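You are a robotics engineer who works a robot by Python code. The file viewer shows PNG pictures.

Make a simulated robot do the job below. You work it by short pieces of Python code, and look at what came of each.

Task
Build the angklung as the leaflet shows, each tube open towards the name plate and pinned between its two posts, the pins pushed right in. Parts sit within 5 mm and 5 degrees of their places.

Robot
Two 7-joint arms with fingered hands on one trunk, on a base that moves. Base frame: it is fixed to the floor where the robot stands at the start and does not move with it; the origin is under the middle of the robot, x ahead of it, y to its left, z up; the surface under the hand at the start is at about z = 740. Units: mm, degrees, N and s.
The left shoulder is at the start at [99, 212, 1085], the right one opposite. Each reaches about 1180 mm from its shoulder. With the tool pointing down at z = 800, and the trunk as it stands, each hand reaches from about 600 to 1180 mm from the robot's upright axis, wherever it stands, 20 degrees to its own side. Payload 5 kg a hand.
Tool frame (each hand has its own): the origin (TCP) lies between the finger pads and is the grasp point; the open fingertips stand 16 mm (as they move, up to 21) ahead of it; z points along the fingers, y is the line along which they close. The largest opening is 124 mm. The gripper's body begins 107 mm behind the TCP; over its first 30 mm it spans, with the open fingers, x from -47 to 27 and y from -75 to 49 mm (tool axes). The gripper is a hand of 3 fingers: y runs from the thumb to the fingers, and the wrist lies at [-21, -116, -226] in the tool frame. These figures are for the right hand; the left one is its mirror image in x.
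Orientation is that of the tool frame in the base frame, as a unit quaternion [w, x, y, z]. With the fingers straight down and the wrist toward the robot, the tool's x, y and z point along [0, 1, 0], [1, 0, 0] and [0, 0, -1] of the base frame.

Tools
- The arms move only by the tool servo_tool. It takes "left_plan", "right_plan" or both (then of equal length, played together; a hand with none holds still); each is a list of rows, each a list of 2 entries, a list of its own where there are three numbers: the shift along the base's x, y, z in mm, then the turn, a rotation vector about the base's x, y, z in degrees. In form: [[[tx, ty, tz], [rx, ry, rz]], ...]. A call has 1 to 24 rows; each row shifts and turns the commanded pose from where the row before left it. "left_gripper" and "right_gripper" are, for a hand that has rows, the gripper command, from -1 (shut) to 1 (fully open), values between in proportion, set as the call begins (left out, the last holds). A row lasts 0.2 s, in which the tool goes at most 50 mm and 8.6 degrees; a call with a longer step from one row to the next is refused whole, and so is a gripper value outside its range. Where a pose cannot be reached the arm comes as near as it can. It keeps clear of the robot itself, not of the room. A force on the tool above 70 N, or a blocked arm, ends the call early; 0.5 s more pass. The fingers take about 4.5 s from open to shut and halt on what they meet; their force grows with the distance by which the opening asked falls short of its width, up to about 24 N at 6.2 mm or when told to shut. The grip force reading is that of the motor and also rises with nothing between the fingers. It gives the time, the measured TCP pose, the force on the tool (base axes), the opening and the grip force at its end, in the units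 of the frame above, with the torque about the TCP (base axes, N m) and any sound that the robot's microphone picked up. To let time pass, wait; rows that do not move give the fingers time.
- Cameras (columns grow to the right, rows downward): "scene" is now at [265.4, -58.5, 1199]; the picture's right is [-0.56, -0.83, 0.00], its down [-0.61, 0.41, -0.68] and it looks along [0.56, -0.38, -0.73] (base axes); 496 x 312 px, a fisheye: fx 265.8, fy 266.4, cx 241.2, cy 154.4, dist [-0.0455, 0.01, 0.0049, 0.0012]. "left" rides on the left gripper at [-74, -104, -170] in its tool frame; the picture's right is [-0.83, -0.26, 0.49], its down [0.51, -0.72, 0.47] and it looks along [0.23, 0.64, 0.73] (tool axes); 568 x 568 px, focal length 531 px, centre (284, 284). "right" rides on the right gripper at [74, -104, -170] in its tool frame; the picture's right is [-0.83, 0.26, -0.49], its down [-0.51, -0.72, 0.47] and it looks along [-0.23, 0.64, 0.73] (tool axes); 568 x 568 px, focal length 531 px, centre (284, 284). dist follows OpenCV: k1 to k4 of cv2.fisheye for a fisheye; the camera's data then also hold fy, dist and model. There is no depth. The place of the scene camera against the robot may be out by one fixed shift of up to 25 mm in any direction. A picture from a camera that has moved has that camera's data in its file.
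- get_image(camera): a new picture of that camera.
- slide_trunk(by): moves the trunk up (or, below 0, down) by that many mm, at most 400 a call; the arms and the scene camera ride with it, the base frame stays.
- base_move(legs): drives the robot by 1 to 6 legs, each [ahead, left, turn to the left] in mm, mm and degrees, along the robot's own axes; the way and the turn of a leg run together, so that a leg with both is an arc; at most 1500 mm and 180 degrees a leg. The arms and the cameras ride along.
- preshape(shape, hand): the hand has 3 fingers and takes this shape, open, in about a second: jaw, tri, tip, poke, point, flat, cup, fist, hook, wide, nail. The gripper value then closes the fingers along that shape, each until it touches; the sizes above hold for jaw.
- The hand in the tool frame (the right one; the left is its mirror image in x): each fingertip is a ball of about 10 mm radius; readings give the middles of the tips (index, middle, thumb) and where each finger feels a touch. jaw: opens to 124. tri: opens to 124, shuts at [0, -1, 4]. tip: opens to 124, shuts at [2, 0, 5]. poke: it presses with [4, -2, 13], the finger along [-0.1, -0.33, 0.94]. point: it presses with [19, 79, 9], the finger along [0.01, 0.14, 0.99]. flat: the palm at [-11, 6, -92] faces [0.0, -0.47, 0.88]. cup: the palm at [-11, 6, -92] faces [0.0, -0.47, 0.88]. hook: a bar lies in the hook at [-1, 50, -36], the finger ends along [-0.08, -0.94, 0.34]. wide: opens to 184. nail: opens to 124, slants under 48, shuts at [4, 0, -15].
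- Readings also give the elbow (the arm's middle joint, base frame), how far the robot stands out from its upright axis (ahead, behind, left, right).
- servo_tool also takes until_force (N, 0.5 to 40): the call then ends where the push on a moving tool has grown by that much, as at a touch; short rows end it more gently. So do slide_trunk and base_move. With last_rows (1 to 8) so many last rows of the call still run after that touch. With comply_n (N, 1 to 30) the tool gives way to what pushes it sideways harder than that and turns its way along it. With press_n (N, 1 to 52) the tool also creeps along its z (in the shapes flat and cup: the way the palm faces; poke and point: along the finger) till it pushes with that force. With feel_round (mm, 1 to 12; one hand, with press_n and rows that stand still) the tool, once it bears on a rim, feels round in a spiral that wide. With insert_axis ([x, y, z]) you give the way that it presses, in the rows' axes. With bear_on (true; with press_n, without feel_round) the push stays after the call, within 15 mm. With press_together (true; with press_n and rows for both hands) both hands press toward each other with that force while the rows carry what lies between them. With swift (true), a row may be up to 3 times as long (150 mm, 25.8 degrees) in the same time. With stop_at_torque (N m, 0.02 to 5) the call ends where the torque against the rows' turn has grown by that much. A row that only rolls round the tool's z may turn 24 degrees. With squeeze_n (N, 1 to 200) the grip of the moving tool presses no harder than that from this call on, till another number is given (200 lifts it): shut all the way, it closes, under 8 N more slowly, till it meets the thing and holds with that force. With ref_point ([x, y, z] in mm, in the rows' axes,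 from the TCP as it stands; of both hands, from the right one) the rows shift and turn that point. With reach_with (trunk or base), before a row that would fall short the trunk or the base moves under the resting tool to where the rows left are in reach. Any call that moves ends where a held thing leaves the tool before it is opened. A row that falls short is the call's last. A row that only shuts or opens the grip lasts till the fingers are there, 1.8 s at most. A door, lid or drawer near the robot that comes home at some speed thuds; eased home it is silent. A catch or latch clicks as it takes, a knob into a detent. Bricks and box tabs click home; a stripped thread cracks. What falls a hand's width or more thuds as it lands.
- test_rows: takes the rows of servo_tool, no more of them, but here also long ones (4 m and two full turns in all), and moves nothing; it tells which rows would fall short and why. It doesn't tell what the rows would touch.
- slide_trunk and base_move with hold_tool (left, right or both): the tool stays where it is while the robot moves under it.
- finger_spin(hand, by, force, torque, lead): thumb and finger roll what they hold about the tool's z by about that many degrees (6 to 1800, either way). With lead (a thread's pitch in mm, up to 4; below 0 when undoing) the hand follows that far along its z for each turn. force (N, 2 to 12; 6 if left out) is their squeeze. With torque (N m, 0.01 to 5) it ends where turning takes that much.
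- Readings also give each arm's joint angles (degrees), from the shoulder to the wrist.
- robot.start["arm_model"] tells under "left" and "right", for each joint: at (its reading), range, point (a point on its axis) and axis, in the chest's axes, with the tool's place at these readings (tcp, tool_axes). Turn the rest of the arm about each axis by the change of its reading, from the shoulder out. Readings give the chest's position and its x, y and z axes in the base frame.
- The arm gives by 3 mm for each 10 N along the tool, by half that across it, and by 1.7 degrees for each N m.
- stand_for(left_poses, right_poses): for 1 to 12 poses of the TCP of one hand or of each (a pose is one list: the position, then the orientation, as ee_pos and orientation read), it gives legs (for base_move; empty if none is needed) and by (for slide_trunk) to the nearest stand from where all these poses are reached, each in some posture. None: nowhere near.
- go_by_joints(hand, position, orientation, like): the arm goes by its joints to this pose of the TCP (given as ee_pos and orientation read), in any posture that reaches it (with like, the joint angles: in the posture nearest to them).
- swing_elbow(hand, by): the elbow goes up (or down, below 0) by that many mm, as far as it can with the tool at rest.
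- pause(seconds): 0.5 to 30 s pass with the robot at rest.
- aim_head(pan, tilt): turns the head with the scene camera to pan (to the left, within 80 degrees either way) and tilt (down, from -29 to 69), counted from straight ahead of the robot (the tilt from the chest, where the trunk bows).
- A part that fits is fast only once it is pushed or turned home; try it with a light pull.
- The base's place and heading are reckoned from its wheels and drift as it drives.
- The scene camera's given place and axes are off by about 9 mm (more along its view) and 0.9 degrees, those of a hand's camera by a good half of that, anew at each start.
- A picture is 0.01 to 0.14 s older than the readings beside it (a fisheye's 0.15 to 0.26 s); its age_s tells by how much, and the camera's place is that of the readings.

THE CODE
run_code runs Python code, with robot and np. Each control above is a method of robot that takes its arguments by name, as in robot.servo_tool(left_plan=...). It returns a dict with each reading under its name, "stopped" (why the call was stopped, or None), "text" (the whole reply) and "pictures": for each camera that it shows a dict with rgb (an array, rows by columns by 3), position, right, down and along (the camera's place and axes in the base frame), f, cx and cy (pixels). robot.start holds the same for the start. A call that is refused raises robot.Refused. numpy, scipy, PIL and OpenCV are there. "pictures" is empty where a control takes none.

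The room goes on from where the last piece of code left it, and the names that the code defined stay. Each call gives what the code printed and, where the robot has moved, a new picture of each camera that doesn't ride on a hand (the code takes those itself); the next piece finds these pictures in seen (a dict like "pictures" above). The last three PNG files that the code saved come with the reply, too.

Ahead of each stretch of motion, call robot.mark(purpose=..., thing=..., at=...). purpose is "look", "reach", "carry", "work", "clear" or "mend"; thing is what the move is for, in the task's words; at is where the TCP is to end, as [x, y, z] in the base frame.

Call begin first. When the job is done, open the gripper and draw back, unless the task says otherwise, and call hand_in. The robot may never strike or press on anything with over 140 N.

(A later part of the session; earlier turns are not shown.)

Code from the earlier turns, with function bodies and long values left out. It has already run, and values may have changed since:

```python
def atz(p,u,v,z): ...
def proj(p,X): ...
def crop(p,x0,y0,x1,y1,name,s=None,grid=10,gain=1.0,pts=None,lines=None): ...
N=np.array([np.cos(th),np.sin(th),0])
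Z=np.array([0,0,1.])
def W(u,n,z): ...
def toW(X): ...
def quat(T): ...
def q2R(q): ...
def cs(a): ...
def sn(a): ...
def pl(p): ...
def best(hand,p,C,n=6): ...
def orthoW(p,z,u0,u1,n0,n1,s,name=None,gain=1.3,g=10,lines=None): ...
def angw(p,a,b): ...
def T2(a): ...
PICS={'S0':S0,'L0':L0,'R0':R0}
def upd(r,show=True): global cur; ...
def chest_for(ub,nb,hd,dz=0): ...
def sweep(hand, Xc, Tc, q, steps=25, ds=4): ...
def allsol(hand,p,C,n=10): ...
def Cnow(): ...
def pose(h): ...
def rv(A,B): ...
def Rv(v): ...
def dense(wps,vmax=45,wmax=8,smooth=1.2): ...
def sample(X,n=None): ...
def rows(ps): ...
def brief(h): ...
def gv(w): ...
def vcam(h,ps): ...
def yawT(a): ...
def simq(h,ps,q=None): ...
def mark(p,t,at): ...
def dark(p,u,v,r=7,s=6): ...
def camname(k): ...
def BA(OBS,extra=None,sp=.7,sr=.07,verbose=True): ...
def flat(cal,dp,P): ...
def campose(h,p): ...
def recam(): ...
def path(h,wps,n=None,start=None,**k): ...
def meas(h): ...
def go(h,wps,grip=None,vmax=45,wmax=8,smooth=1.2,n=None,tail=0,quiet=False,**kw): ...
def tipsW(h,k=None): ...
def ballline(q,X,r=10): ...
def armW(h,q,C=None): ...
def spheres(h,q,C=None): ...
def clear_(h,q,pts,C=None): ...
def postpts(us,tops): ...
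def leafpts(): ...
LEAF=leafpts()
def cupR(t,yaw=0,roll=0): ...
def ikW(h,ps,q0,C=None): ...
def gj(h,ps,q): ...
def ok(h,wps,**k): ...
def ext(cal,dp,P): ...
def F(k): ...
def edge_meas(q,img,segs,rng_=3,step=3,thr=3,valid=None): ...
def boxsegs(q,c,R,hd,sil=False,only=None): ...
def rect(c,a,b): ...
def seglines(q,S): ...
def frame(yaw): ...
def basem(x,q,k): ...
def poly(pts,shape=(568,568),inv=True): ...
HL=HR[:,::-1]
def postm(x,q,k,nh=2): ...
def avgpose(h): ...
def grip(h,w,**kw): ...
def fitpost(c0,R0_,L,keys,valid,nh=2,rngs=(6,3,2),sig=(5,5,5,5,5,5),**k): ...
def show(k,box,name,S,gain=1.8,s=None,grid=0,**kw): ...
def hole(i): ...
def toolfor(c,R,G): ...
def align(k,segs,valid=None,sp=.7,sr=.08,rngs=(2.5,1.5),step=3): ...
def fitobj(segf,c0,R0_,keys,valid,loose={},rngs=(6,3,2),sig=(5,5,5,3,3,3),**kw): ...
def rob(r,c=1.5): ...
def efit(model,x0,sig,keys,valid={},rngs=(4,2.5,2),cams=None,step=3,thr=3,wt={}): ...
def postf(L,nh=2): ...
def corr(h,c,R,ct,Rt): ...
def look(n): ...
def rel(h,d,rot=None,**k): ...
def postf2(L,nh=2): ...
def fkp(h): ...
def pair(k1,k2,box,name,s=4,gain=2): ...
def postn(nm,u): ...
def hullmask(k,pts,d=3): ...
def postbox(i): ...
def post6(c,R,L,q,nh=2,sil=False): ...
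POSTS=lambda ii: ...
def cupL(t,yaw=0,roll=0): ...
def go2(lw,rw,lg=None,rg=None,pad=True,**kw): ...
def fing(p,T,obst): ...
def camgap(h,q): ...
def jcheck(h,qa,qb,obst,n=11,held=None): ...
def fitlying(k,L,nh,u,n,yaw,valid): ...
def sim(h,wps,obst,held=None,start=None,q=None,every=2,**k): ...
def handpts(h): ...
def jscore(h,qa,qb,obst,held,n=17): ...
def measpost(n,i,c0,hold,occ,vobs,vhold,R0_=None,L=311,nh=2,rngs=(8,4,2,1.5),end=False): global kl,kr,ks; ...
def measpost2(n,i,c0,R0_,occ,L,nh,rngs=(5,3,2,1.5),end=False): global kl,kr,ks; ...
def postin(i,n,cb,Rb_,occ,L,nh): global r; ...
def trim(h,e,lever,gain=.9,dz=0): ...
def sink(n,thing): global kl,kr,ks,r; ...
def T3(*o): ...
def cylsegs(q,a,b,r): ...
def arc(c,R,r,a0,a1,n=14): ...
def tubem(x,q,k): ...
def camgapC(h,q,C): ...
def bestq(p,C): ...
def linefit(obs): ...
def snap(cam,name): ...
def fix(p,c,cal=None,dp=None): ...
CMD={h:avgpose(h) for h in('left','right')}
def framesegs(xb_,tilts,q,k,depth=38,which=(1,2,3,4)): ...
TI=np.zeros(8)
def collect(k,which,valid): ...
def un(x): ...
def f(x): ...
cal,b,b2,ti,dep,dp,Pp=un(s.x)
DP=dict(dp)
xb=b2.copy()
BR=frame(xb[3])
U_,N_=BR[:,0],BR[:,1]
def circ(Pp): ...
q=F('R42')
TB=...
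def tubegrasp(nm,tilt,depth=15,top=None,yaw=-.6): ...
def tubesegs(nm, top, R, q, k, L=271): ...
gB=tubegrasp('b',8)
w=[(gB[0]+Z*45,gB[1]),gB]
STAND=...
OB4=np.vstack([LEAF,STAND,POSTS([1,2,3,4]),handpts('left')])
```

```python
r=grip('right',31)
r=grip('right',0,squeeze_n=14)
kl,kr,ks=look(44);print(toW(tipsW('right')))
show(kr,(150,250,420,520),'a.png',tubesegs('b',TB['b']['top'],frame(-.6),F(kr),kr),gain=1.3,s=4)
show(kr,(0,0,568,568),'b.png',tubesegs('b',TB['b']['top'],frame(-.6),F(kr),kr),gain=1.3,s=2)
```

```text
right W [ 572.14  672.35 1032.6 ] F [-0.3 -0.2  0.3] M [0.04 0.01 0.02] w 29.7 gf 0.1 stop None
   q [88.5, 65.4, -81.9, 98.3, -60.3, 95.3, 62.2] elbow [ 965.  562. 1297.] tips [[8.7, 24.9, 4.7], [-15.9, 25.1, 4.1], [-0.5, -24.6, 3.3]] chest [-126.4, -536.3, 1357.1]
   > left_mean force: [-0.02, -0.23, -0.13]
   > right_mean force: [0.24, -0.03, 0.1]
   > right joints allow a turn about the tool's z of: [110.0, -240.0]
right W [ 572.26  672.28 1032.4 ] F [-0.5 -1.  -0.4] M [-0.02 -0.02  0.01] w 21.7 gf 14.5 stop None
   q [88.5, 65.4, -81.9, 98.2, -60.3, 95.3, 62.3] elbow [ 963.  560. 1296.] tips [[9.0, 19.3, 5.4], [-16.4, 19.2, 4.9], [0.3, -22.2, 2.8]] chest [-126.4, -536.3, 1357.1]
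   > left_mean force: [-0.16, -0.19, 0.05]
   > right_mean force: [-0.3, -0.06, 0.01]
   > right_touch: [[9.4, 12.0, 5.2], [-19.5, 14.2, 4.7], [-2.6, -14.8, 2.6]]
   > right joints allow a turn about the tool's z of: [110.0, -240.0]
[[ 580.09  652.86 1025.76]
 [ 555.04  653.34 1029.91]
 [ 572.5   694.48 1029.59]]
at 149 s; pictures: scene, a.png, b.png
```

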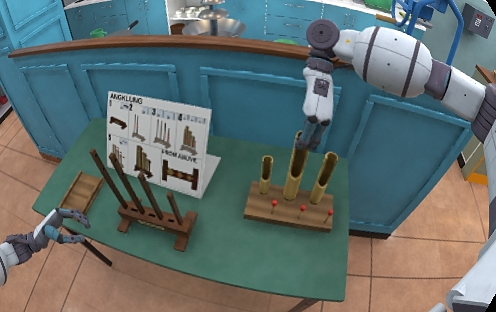

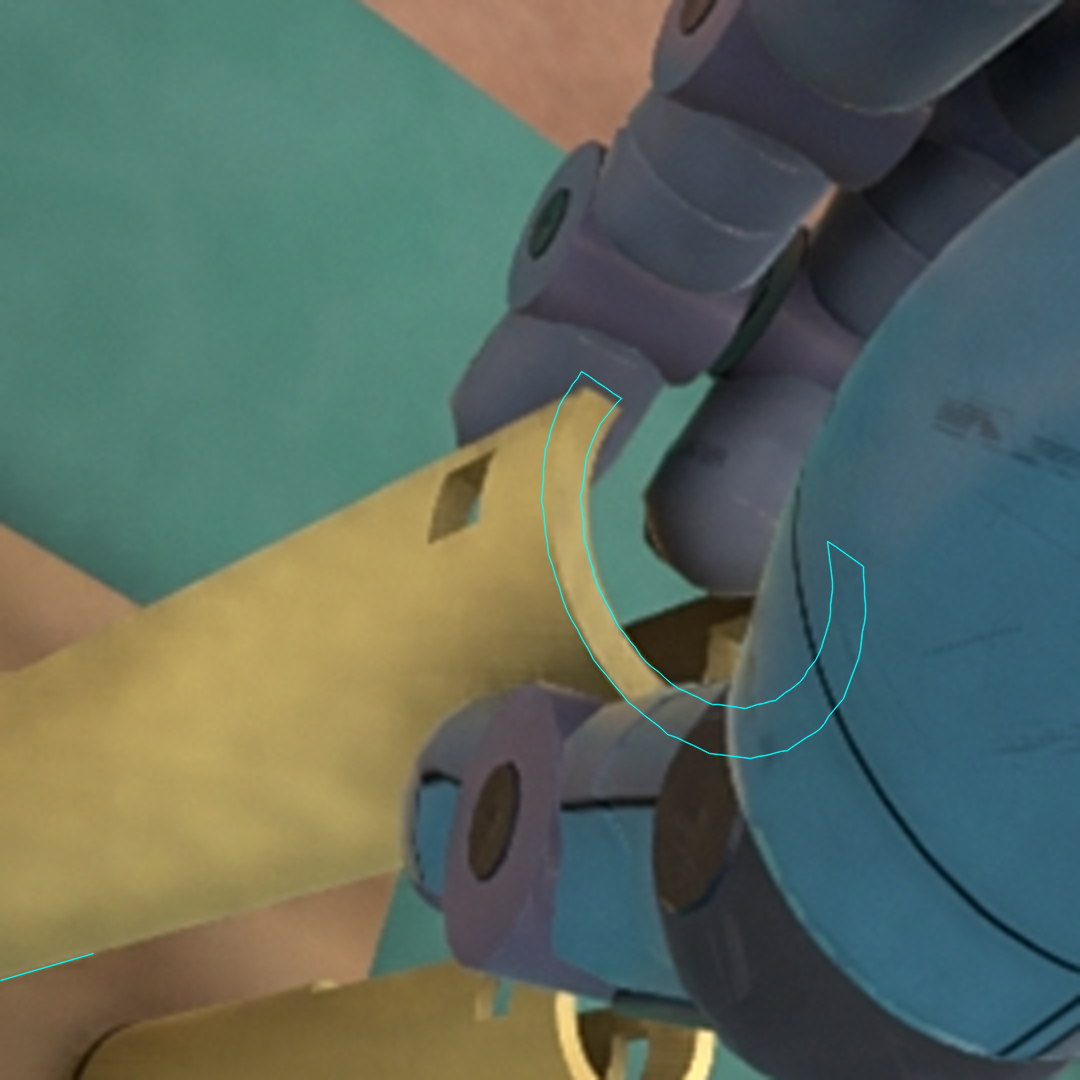

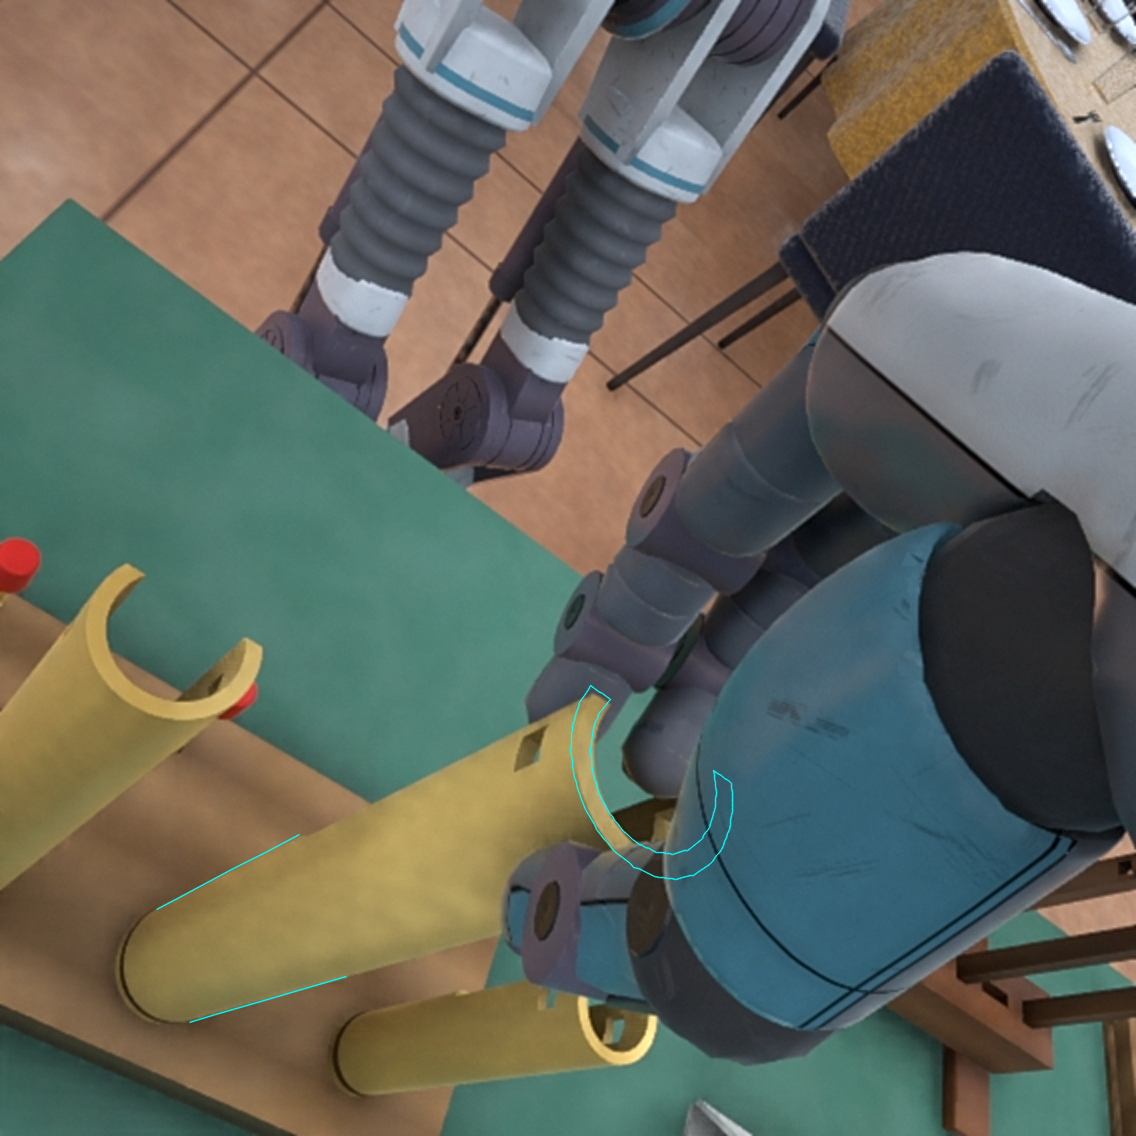

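```python
mark('carry','large tube',hole(1.5)+Z*261+N*6)
r=rel('right',Z*60,vmax=12,smooth=1.5,tail=1)
kl,kr,ks=look(45)
show(kr,(0,250,420,568),'a.png',tubesegs('b',TB['b']['top']+Z*60,frame(4),F(kr),kr),gain=1.3,s=3)
show(ks,(260,90,380,230),'b.png',tubesegs('b',TB['b']['top']+Z*60,frame(4),F(ks),ks),gain=1.3,s=7)
show(kl,(440,300,568,440),'c.png',None,gain=1.5,s=7,grid=10)
```

```text
right W [ 572.2  670.7 1092.5] F [ 0.6  0.9 -1.4] M [-0.   -0.02 -0.04] w 21.7 gf 14.4 stop None
   q [93.1, 66.1, -80.8, 99.5, -57.2, 99.0, 65.6] elbow [ 967.  565. 1317.] tips [[8.6, 18.5, 4.7], [-16.4, 19.2, 4.9], [0.3, -22.2, 2.8]] chest [-126.2, -536.2, 1356.9]
   > right_touch: [[8.9, 11.8, 4.9], [-20.5, 13.8, 5.0], [-2.5, -14.1, 4.2]]
   > right joints allow a turn about the tool's z of: [100.0, -240.0]
   by cam [ 574.26  670.57 1092.13] err [ 2.87 -2.19  0.18] [-0.06  0.17 -0.33]
at 151 s; pictures: scene, a.png, b.png, c.png
```

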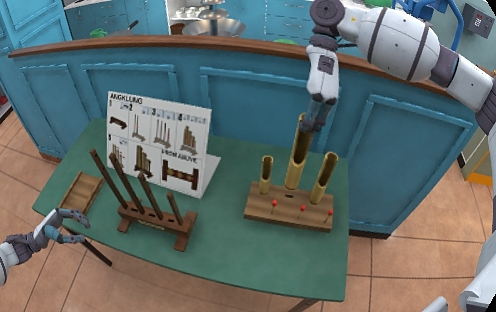

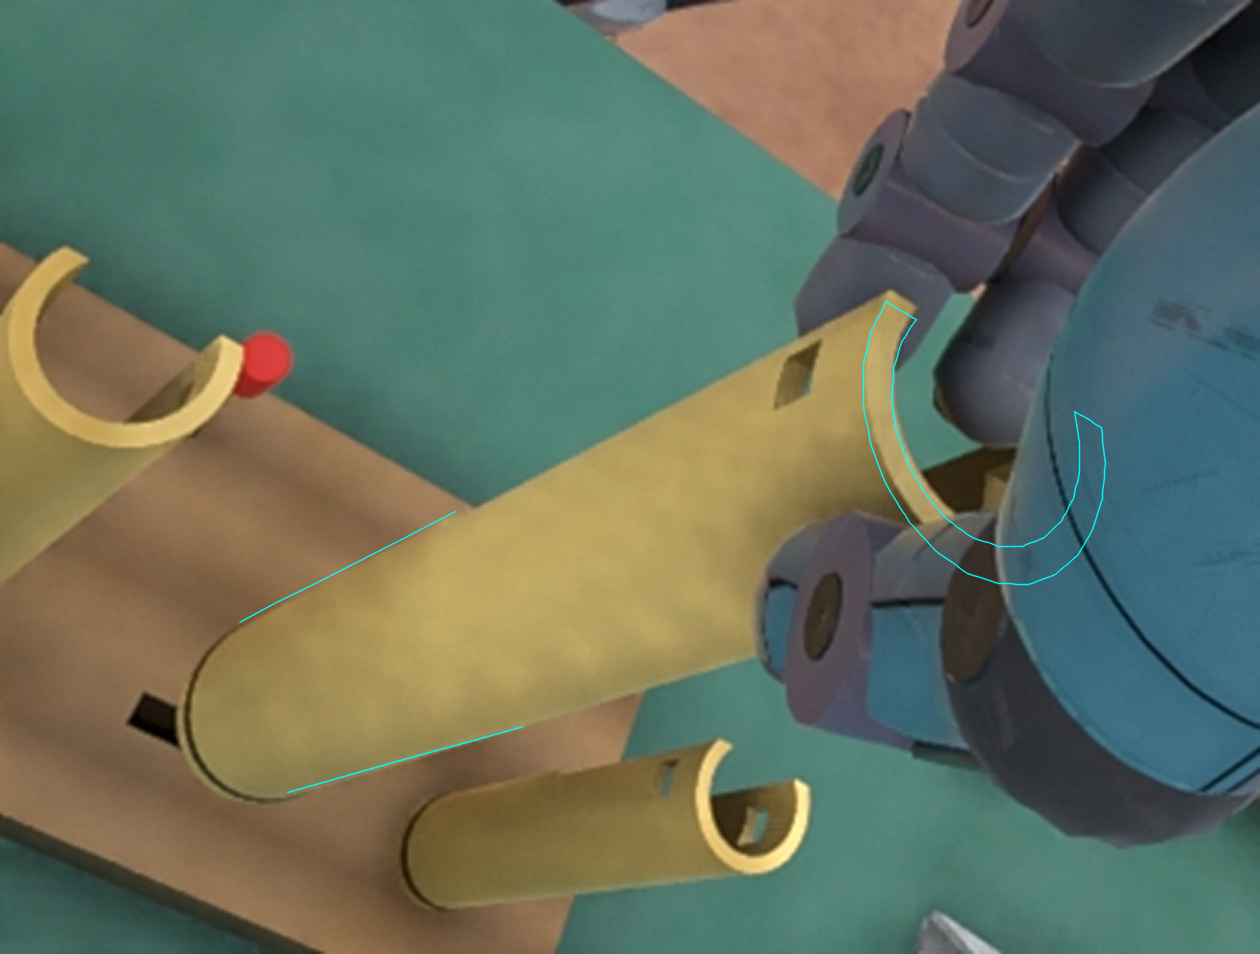

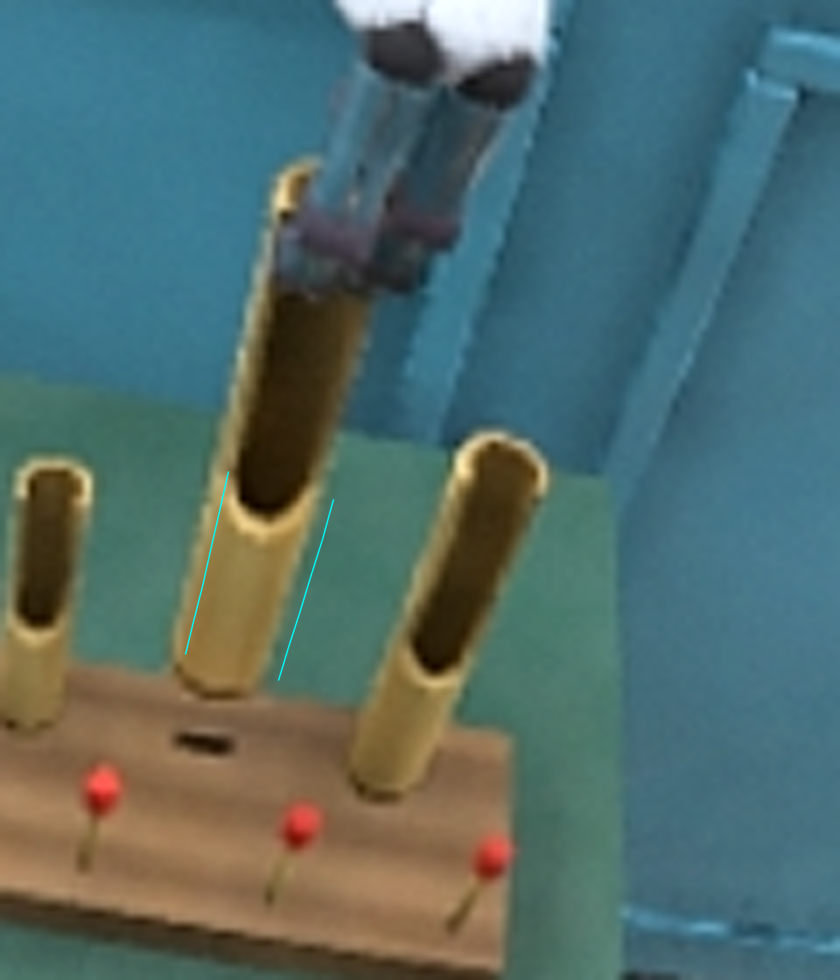

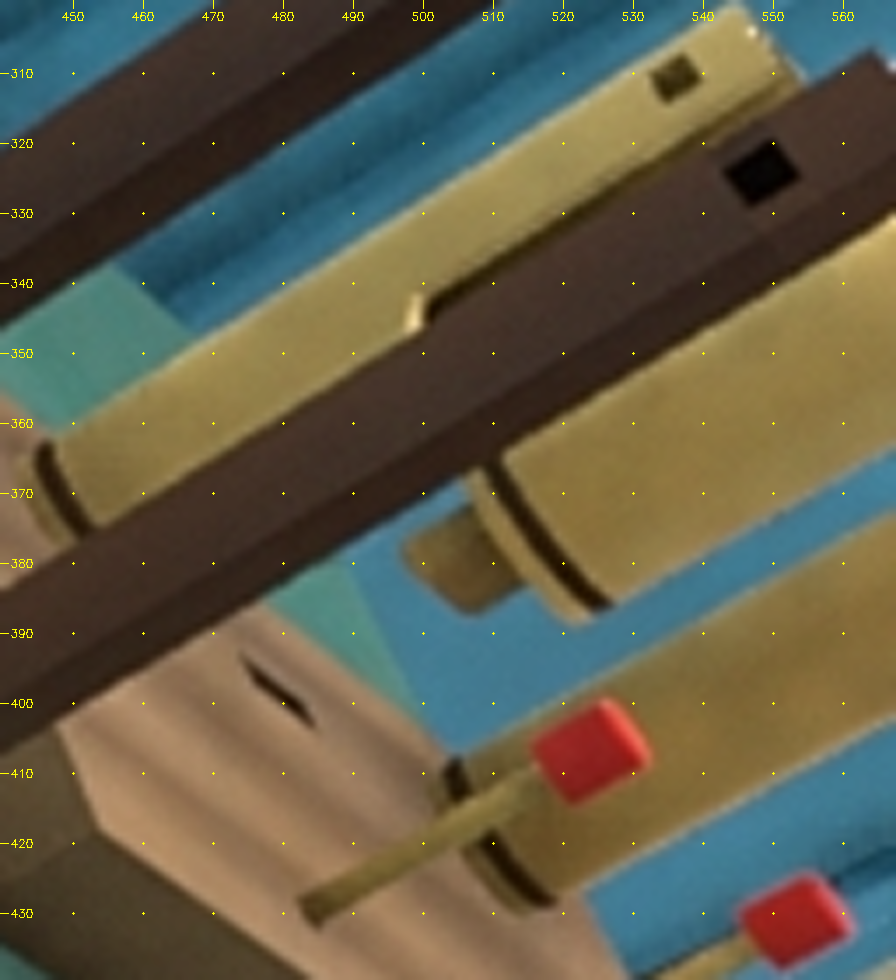

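```python
TL={'b':271,'m':216,'s':161};TEN={'b':24,'m':20.5,'s':17}
def tubesegs(nm,top,R,q,k):
    t=TB[nm];r,ri,cut=t['R'],t['Ri'],t['cut'];L=TL[nm];ax=R[:,2]
    S=cylsegs(q,top-ax*(L-10),top-ax*L*.54,r);v=R.T@(q['position']-top);xc=np.sqrt(r*r-cut*cut)
    for a,b in cylsegs(q,top-ax*L*.46,top-ax*2,r):
        l=R.T@(b-top)
        if l[1]<-cut: d=R@[np.sign(l[0])*xc if abs(l[0])>.3*r else -np.sign(v[0]*v[1])*-xc,-cut,0];a,b=top-ax*L*.46+d,top-ax*2+d
        S.append((a,b))
    if k[0]=='R':
        a=np.degrees(np.arcsin(cut/r));b=np.degrees(np.arcsin(cut/ri));S+=arc(top,R,r,-a,180+a,14)+arc(top,R,ri,-b,180+b,14)
        for sg in(-1,1):S.append((top+R@[sg*xc,-cut,0],top+R@[sg*np.sqrt(ri*ri-cut*cut),-cut,0]))
        S+=rect(top-ax*16+R[:,0]*(r-.3)*np.sign(v[0]),R[:,1]*3.5,ax*3.5)
    return S
def tenon(nm,top,R,q): return boxsegs(q,top-R[:,2]*(TL[nm]+11),R,[TEN[nm]/2,3,11],sil=True)+arc(top-R[:,2]*TL[nm],R,TB[nm]['R'],0,360,24)
HRt=poly([(568,130),(470,115),(405,140),(318,210),(275,320),(352,345),(335,420),(270,418),(248,445),(258,495),(350,535),(420,525),(568,420)])
top,Rt=fitobj(lambda c,R,q,k:tubesegs('b',c,R,q,k),TB['b']['top']+W(.5,-1.3,60),frame(3),[kr,kl],{kr:HRt,kl:HL&hullmask(kl,postbox(4))&hullmask(kl,postbox(3))},{kl:(1,.1)},rngs=(3,2.5,2,1.5),sig=(3,3,1,1,1,5))
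print(toW(top),toW(rv(frame(0),Rt)))
p,T=campose('right',PICS[kr]);G=(T.T@(top-p),T.T@Rt)
show(kr,(0,250,420,568),'a.png',tubesegs('b',top,Rt,F(kr),kr),gain=1.3,s=3)
show(kl,(440,300,568,440),'c.png',tubesegs('b',top,Rt,F(kl),kl)+tenon('b',top,Rt,F(kl)),gain=1.5,s=7)
def tubepath(nm,i,G,zc=55):
    L=TL[nm];f=lambda u,n,z:toolfor(W(u,n,794.7+L+z),BR,G);h=toW(hole(i+.5));p=toW(TB[nm]['top'])
    return f,h,p
f_,h,pt=tubepath('b',1,G)
w=[f_(560,640,88),f_(535,590,95),f_(430,562,90),f_(h[0]+30,556,50),f_(h[0],545,42),f_(h[0],h[1]+25,38),f_(h[0],h[1],32)]
held=[G[0]-G[1][:,2]*t for t in np.linspace(0,293,20)]
sim('right',w,OB4,held,every=1,vmax=32,smooth=1.3);print(ok('right',w))
```

```text
{'R45': (189, 0.1), 'L45': (14, 0.09)}
loose [ 0.6   0.18  0.01  0.   -0.01  0.09] sd [0.18 0.33 0.46 0.12 0.07 0.45]
[ 566.62  664.21 1101.94] [0.52 0.2  1.23]
0 [ 571.  673. 1092.] [ 93.  66. -81.  99. -57.  99.  65.] e 0 el [ 965.  564. 1317.] arm 178 fing 100 cam 20 held 82 809
1 [ 571.  667. 1103.] [ 94.  66. -80. 100. -56.  99.  67.] e 0 el [ 968.  563. 1321.] arm 189 fing 109 cam 18 held 81 820
2 [ 569.  653. 1130.] [ 95.  67. -80. 103. -54. 100.  71.] e 0 el [ 973.  561. 1328.] arm 217 fing 133 cam 13 held 70 847
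3 [ 561.  632. 1146.] [ 96.  67. -79. 106. -53.  99.  74.] e 0 el [ 975.  559. 1332.] arm 238 fing 153 cam 8 held 52 862
4 [ 546.  606. 1149.] [ 97.  67. -79. 109. -52.  97.  78.] e 0 el [ 973.  561. 1333.] arm 253 fing 170 cam 5 held 31 866
5 [ 522.  590. 1150.] [ 97.  65. -79. 110. -52.  95.  80.] e 0 el [ 957.  570. 1332.] arm 268 fing 189 cam 3 held 26 867
6 [ 491.  582. 1148.] [ 97.  61. -79. 110. -53.  93.  83.] e 0 el [ 933.  583. 1329.] arm 283 fing 200 cam 2 held 46 865
7 [ 461.  574. 1147.] [ 97.  58. -79. 109. -53.  92.  85.] e 0 el [ 907.  595. 1327.] arm 292 fing 202 cam 2 held 75 864
8 [ 430.  568. 1145.] [ 97.  55. -80. 108. -54.  90.  86.] e 0 el [ 879.  605. 1325.] arm 288 fing 207 cam 2 held 105 861
9 [ 399.  567. 1141.] [ 97.  51. -80. 106. -55.  89.  87.] e 0 el [ 850.  614. 1322.] arm 277 fing 210 cam 2 held 134 858
10 [ 367.  567. 1137.] [ 97.  47. -81. 103. -55.  89.  88.] e 0 el [ 820.  621. 1320.] arm 253 fing 190 cam 3 held 122 853
11 [ 336.  566. 1132.] [ 97.  44. -81. 100. -56.  88.  89.] e 0 el [ 790.  626. 1318.] arm 232 fing 168 cam 3 held 99 849
12 [ 305.  565. 1128.] [ 97.  40. -81.  97. -57.  87.  89.] e 0 el [ 759.  630. 1316.] arm 211 fing 145 cam 4 held 81 845
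13 [ 273.  565. 1124.] [ 97.  36. -82.  94. -57.  87.  89.] e 0 el [ 728.  631. 1314.] arm 185 fing 124 cam 5 held 73 841
14 [ 242.  564. 1120.] [ 97.  32. -82.  90. -58.  87.  89.] e 0 el [ 697.  630. 1313.] arm 162 fing 108 cam 5 held 78 837
15 [ 211.  563. 1116.] [ 97.  29. -82.  86. -58.  87.  88.] e 0 el [ 666.  628. 1311.] arm 141 fing 89 cam 6 held 72 833
16 [ 179.  563. 1112.] [ 97.  25. -83.  81. -58.  87.  88.] e 0 el [ 634.  623. 1310.] arm 124 fing 68 cam 7 held 75 828
17 [ 148.  562. 1107.] [ 98.  21. -83.  77. -59.  87.  87.] e 0 el [ 602.  616. 1310.] arm 112 fing 55 cam 7 held 70 824
18 [ 119.  555. 1101.] [ 97.  17. -83.  73. -59.  87.  86.] e 0 el [ 573.  607. 1308.] arm 102 fing 45 cam 8 held 65 818
19 [ 106.  534. 1096.] [ 97.  16. -84.  74. -60.  85.  88.] e 0 el [ 562.  603. 1304.] arm 92 fing 28 cam 9 held 52 813
20 [ 106.  505. 1091.] [ 97.  16. -84.  78. -60.  83.  91.] e 0 el [ 564.  603. 1300.] arm 85 fing 7 cam 10 held 35 807
21 [ 106.  493. 1088.] [ 96.  16. -84.  79. -60.  82.  92.] e 0 el [ 565.  603. 1299.] arm 84 fing 1 cam 11 held 33 805
True
at 151 s; pictures: scene, a.png, c.png
```

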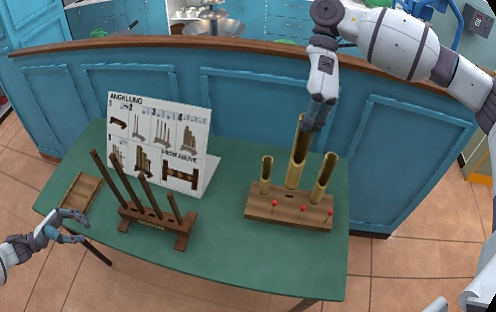

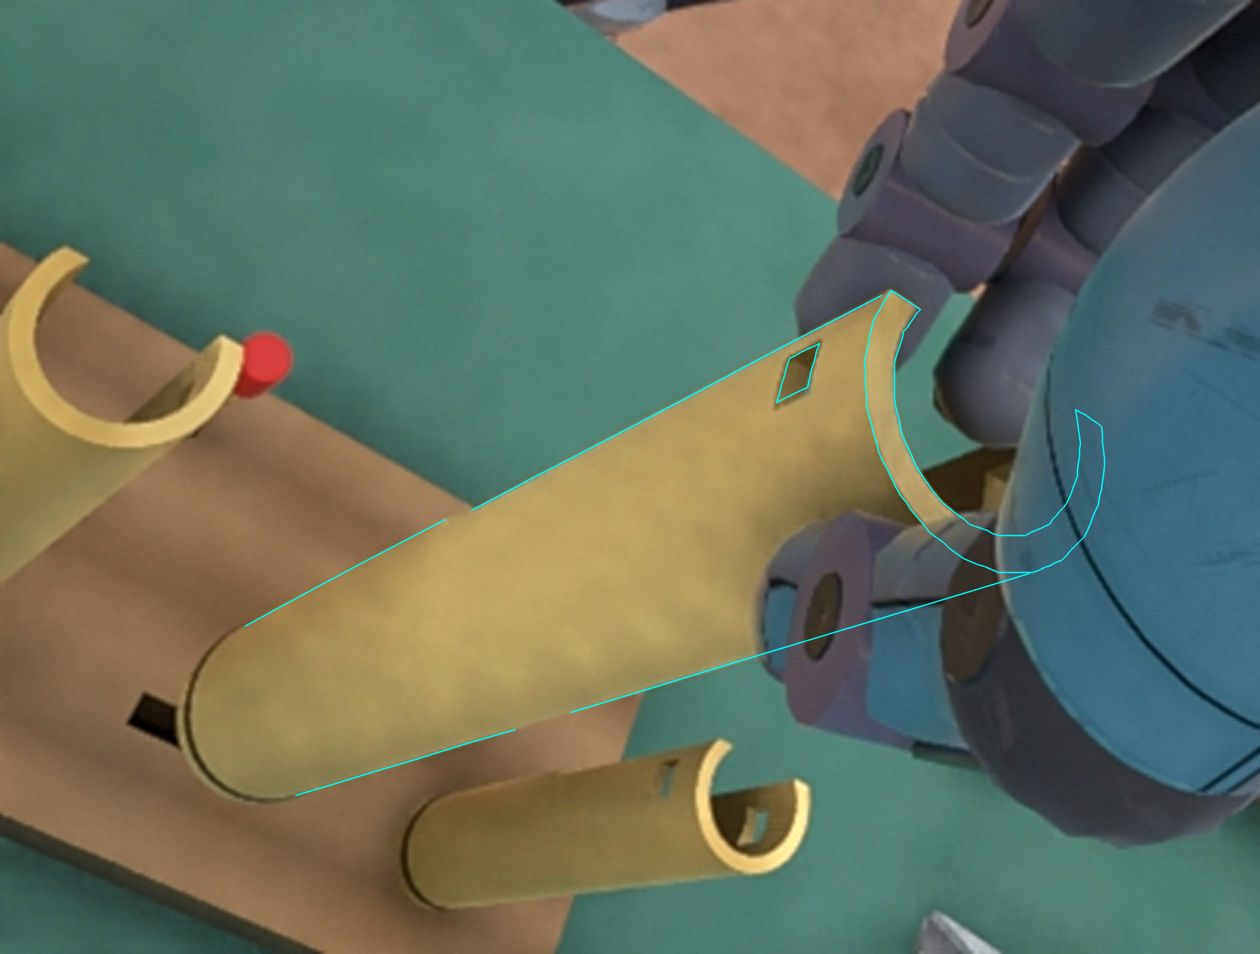

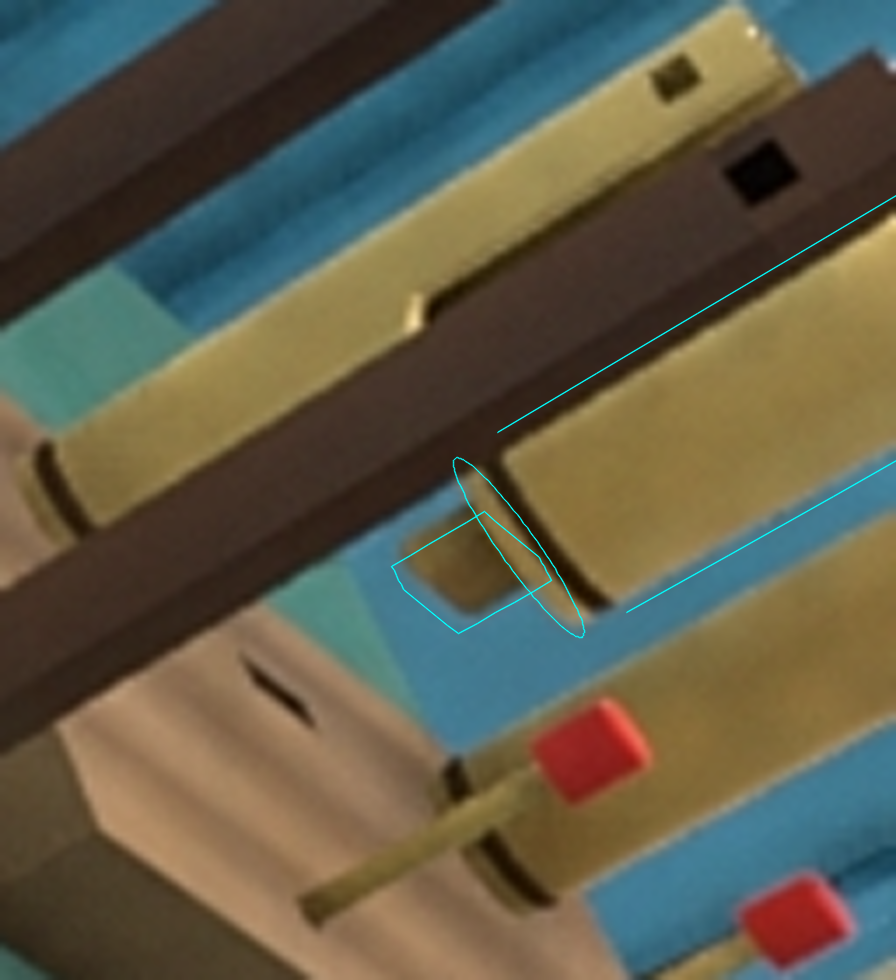

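```python
w=[f_(562,640,95),f_(540,590,104),f_(430,562,98),f_(h[0]+30,556,52),f_(h[0],550,45),f_(h[0],h[1]+35,40)]
ps=path('right',w,vmax=32,smooth=1.3)[:-1];ps+=sample(dense([ps[-1],f_(h[0],h[1],30)],vmax=14,smooth=.05))[1:];rs=rows(ps)+[[[0,0,0],[0,0,0]]]*2;print(len(rs))
def play(h,rs,end,**kw):
    while rs:
        a={h+'_plan':rs[:24]}
        if 'left_gripper' in kw and h=='right': a['left_plan']=[[[0,0,0],[0,0,0]]]*len(rs[:24])
        rs=rs[24:];r=upd(robot.servo_tool(**a,**kw),False)
        if r['stopped']: break
    CMD[h]=meas(h) if r['stopped'] else end;brief(h);return r
r=play('right',rs,ps[-1],left_gripper=gv(95))
kl,kr,ks=look(46)
p,T=campose('right',PICS[kr]);top,Rt=p+T@G[0],T@G[1]
show(kr,(0,200,420,568),'a.png',tubesegs('b',top,Rt,F(kr),kr)+framesegs(xb,TI,F(kr),kr),gain=1.3,s=3)
show(kl,(200,150,480,400),'b.png',tubesegs('b',top,Rt,F(kl),kl)+tenon('b',top,Rt,F(kl))+basem(xb,0,0),gain=1.5,s=4)
```

```text
26
right W [ 106.78  493.24 1088.2 ] F [-0.8  0.9 -0.8] M [-0.   -0.02 -0.04] w 21.7 gf 14.0 stop None
   q [96.4, 16.4, -84.3, 79.2, -60.4, 81.3, 91.8] elbow [ 562.  603. 1299.] tips [[8.6, 18.5, 4.7], [-16.4, 19.2, 4.9], [-1.3, -22.4, 2.9]] chest [-126.2, -535.9, 1356.2]
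   > left_mean force: [0.06, -0.3, 0.28]
   > right_mean force: [0.12, 0.07, -0.86]
   > right_touch: [[9.2, 11.9, 5.3], [-21.2, 13.7, 4.0], [-3.2, -13.9, 3.9]]
   > left joints allow a turn about the tool's z of: [80.0, -40.0]
   > right joints allow a turn about the tool's z of: [60.0, -280.0]
at 157 s; pictures: scene, a.png, b.png
```

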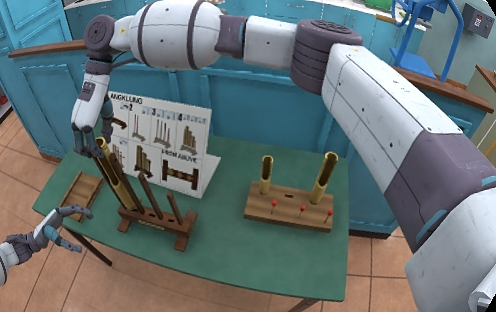

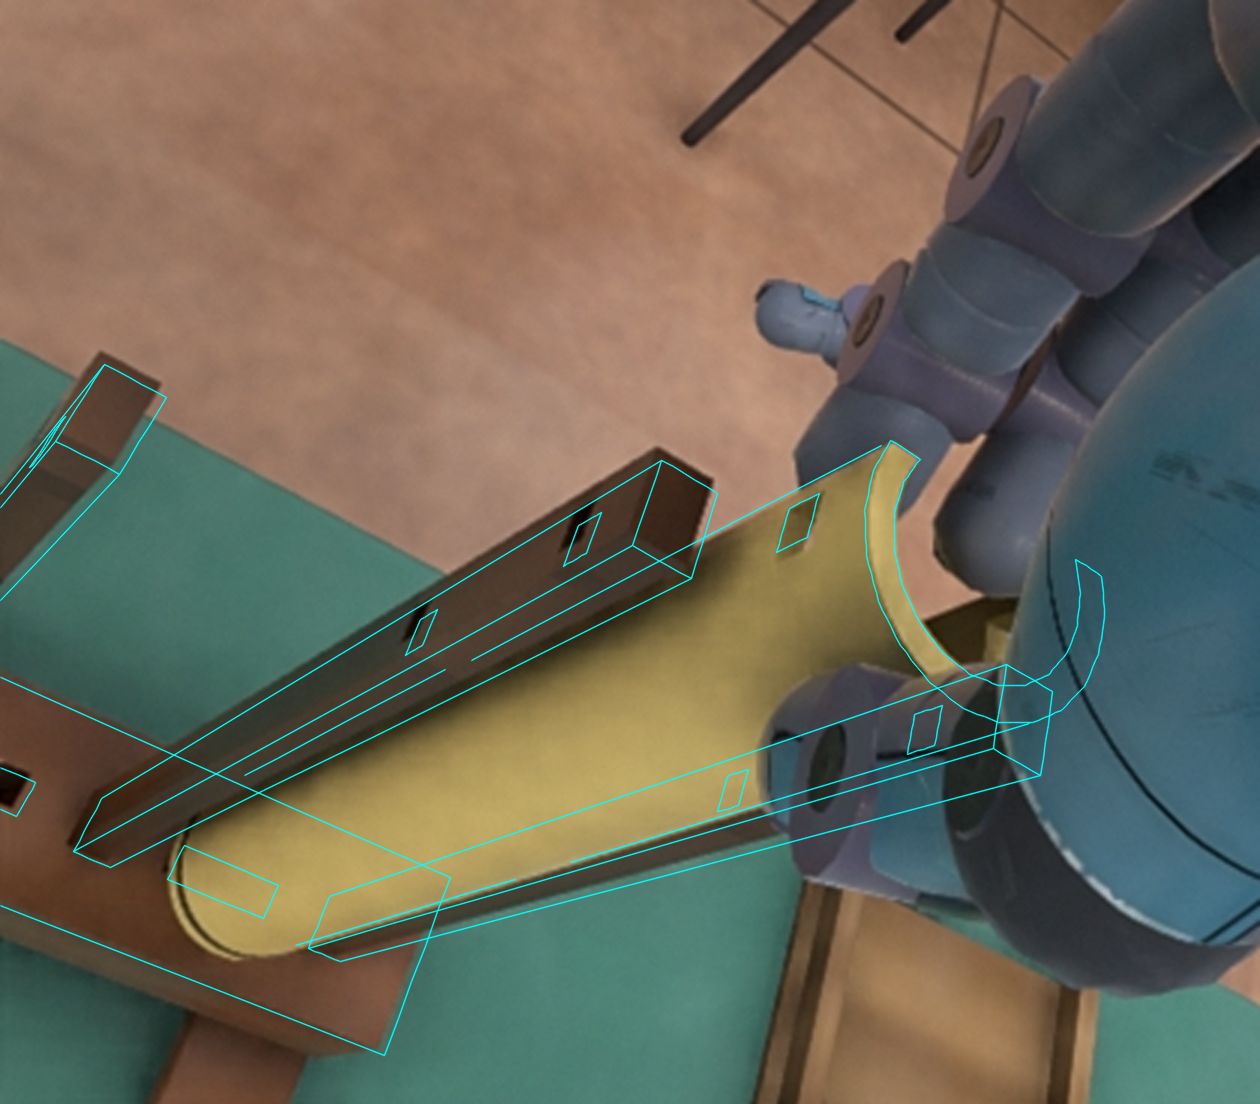

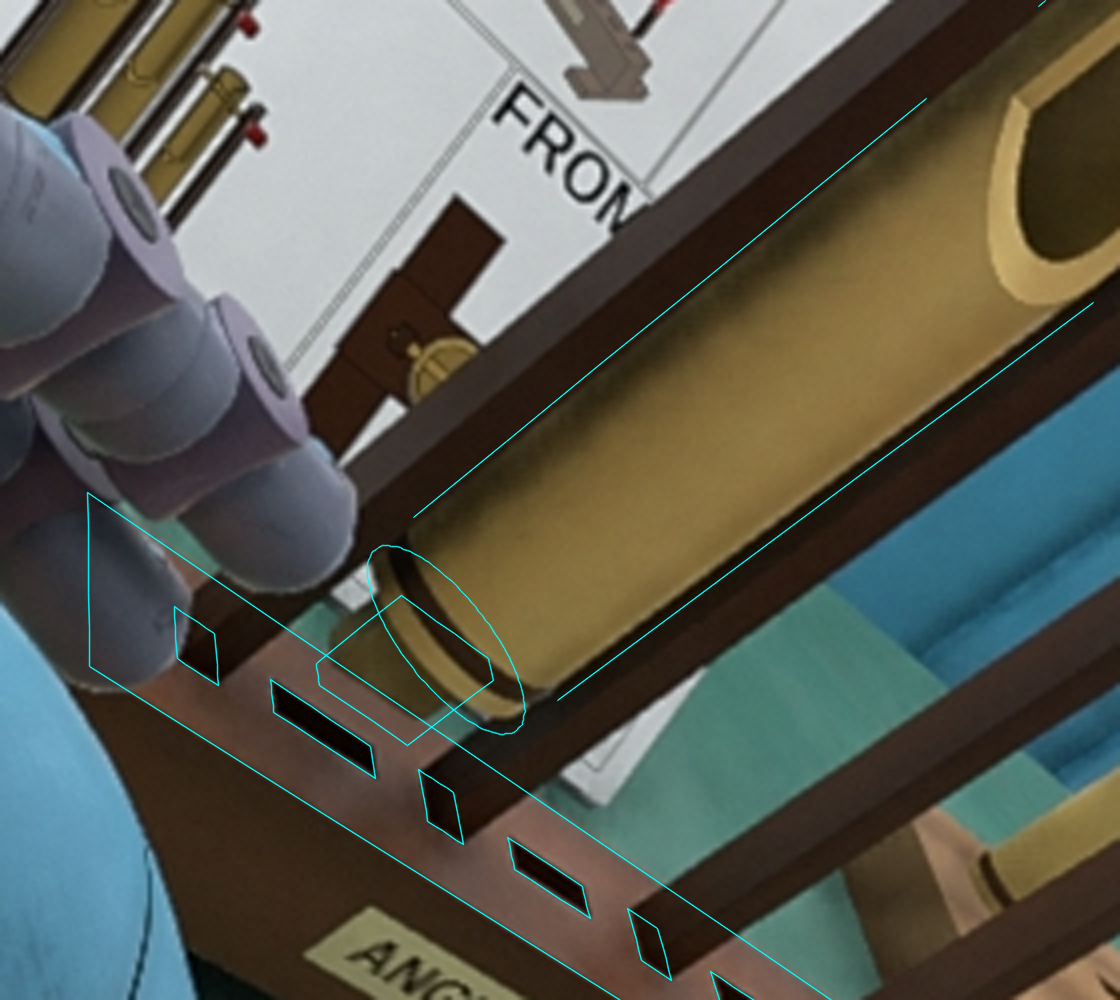

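```python
def tubehull(nm,top,R,ten=22): return [top+R@[np.cos(a)*TB[nm]['R'],np.sin(a)*TB[nm]['R'],z] for a in np.linspace(0,6.28,20) for z in(0,-TL[nm])]+[top+R@[s*13,t*4,-TL[nm]-ten] for s in(-1,1) for t in(-1,1)]
def tubesegs2(nm,top,R,q,k):
    S=tubesegs(nm,top,R,q,k);v=R.T@(q['position']-top);a=np.degrees(np.arctan2(v[1],v[0]))
    return S+arc(top-R[:,2]*TL[nm],R,TB[nm]['R']-.2,a-80,a+80,8)
PLACED={}
def meastube(n,nm,i,top,Rt,rngs=(4,3,2,1.5)):
    global kl,kr,ks
    if n is not None: kl,kr,ks=look(n)
    HLo=poly([(0,130),(100,115),(160,140),(245,180),(298,275),(280,305),(245,330),(260,450),(370,490),(370,568),(0,568)])
    M={}
    for k,m in((kl,HLo),(kr,HRt)):
        ma=m&hullmask(k,tubehull(nm,top,Rt),5)
        for n2,(t2,R2) in PLACED.items(): ma&=hullmask(k,tubehull(n2,t2,R2,0),3)
        align(k,framesegs(xb,TI,F(k),k),ma,rngs=(6,3,1.5),sp=1,sr=.15)
        M[k]=m.copy();cu=toW(F(k)['position'])[0]
        for j in(1,2,3,4):
            if (j<=i)==(cu<toW(top)[0]): M[k]&=hullmask(k,postbox(j),3)
        for n2,(t2,R2) in PLACED.items():
            if k==kl: M[k]&=hullmask(k,tubehull(n2,t2,R2,0),3)
    d=DP[kr];c0=F(kr)['position'];top=c0+Rv(d[3:])@(top+d[:3]-c0);Rt=Rv(d[3:])@Rt
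    top,Rt=fitobj(lambda c,R,q,k:tubesegs2(nm,c,R,q,k),top,Rt,[kr,kl],M,{},rngs=rngs,sig=(3,3,2,1.5,1.5,4),step=2)
    tip=top-Rt[:,2]*(TL[nm]+20)
    print('top',toW(top-hole(i+.5)),'tip',toW(tip-hole(i+.5)),'tilt',toW(rv(BR,Rt)))
    show(kr,(0,280,420,568),'a.png',tubesegs2(nm,top,Rt,F(kr),kr)+basem(xb,0,0),gain=1.3,s=3)
    c=proj(F(kl),hole(i+.5)+Z*25)[0].astype(int)
    show(kl,(c[0]-60,c[1]-60,c[0]+80,c[1]+50),'b.png',tubesegs2(nm,top,Rt,F(kl),kl)+boxsegs(F(kl),tip+Rt[:,2]*10,Rt,[TEN[nm]/2,3,10],sil=True)+basem(xb,0,0),gain=1.5,s=8)
    return top,Rt,tip
TL={'b':270,'m':215,'s':160}
top,Rt,tip=meastube(None,'b',1,top,Rt)
```

```text
L46 align [ 0.56 -0.35 -0.87 -0.06  0.01 -0.01] 1070 0.10764935345507057
R46 align [ 1.91  0.82 -0.55  0.14 -0.01  0.16] 418 0.1583167305539145
{'R46': (216, 0.3), 'L46': (145, 0.15)}
loose [] sd [0.05 0.06 0.07 0.02 0.02 0.24]
top [ -0.54   0.66 302.76] tip [-0.48  1.99 12.77] tilt [ 0.26 -0.01  0.59]
at 157 s; pictures: a.png, b.png
```

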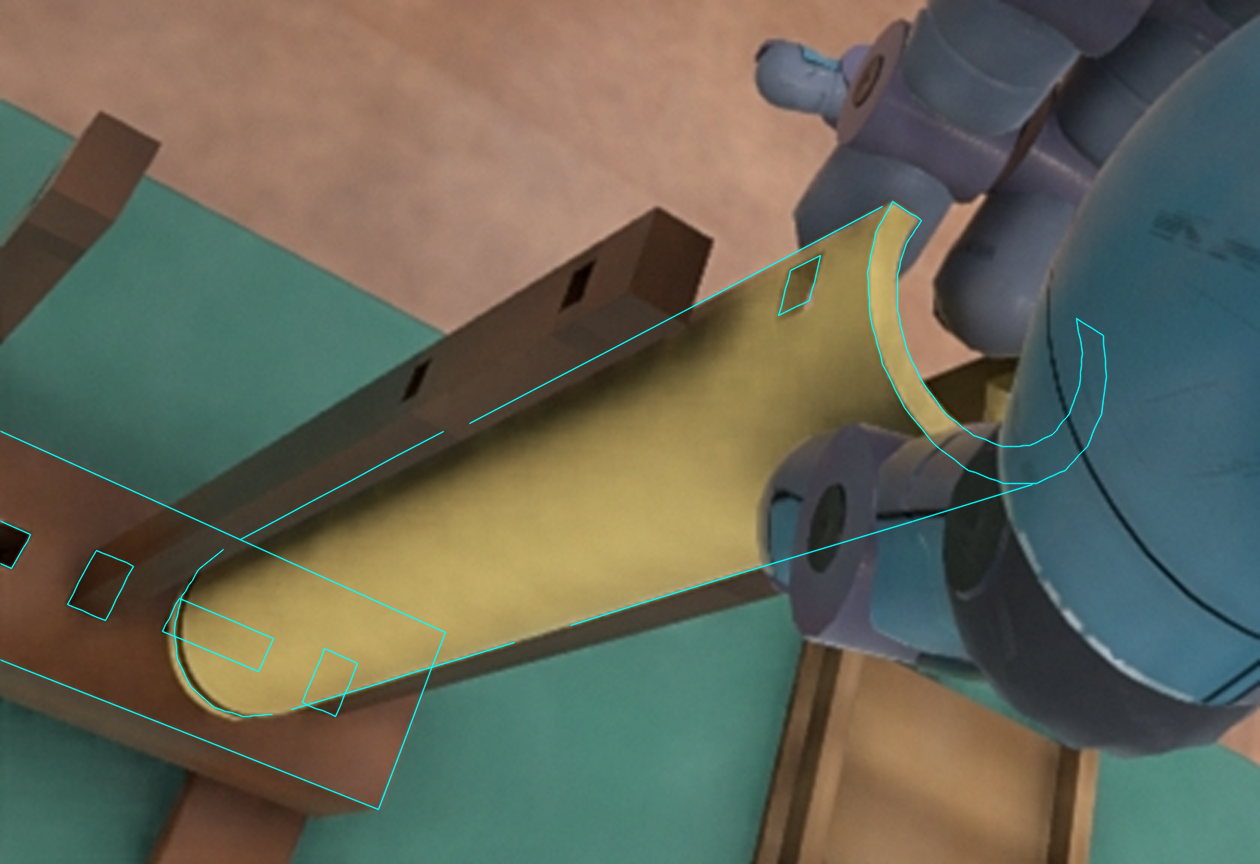

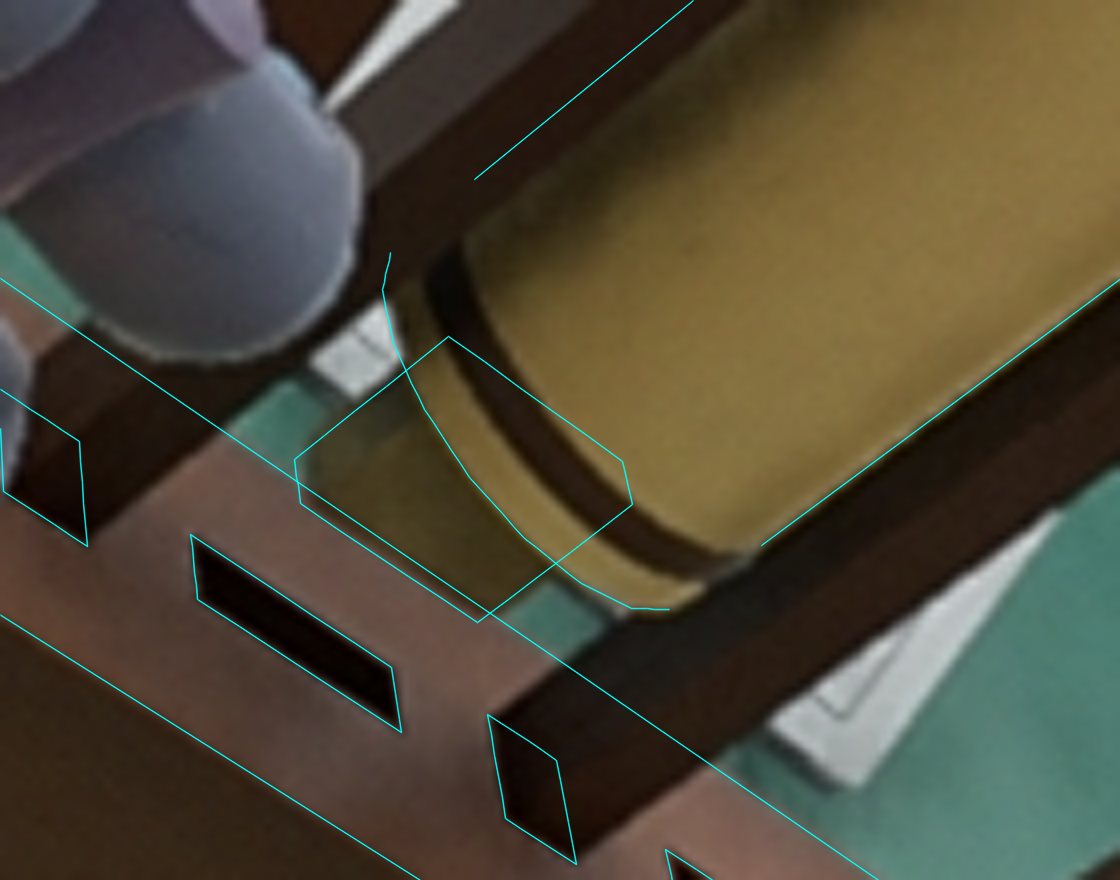

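```python
def tubein(nm,i,tip,Rt,n):
    global r
    a=corr('right',tip,Rt,hole(i+.5)+Z*5,BR)
    r=go('right',[a,(a[0]-Z*31,a[1])],vmax=3,smooth=.3,until_force=3)
    global kl,kr,ks
    kl,kr,ks=look(n);p,T=campose('right',PICS[kr])
    return meastube(None,nm,i,p+T@G[0]+Z*1,T@G[1])
top,Rt,tip=tubein('b',1,tip+N*.2,Rt,47)
```

```text
right W [ 107.11  492.81 1074.1 ] F [ 0.6 -1.  -0.9] M [-0.01 -0.   -0.01] w 21.8 gf 14.2 stop stopped in row 7 (right hand): the force on the tool changed by as much as was asked; the commanded pose now lies on the row's line, as far along as the tool got
   q [95.5, 16.5, -84.6, 79.3, -60.7, 80.5, 91.9] elbow [ 570.  599. 1294.] tips [[9.5, 18.2, 5.0], [-16.5, 21.3, 4.9], [-0.5, -21.9, 2.9]] chest [-126.6, -535.4, 1357.1]
   > right_touch: [[9.9, 11.2, 5.3], [-20.2, 14.2, 4.9], [-1.4, -13.5, 4.4]]
   > right joints allow a turn about the tool's z of: [60.0, -290.0]
   > stopped in row 7 (right hand): the force on the tool changed by as much as was asked; the commanded pose now lies on the row's line, as far along as the tool got
   by cam [ 107.11  491.51 1074.27] err [ 0.77 -0.93 27.2 ] [-0.22  0.1  -0.22]
L47 align [ 1.63 -0.42 -0.5  -0.    0.05 -0.11] 963 0.11501066638327814
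R47 align [3.82 2.13 1.59 0.01 0.17 0.66] 435 0.30327825074731524
{'R47': (194, 0.27), 'L47': (191, 0.22)}
loose [] sd [0.07 0.09 0.12 0.05 0.03 0.28]
top [ -2.21  -1.41 288.91] tip [10.03  2.14 -0.81] tilt [ 0.72 -2.41 -0.71]
at 158 s; pictures: scene, a.png, b.png
```

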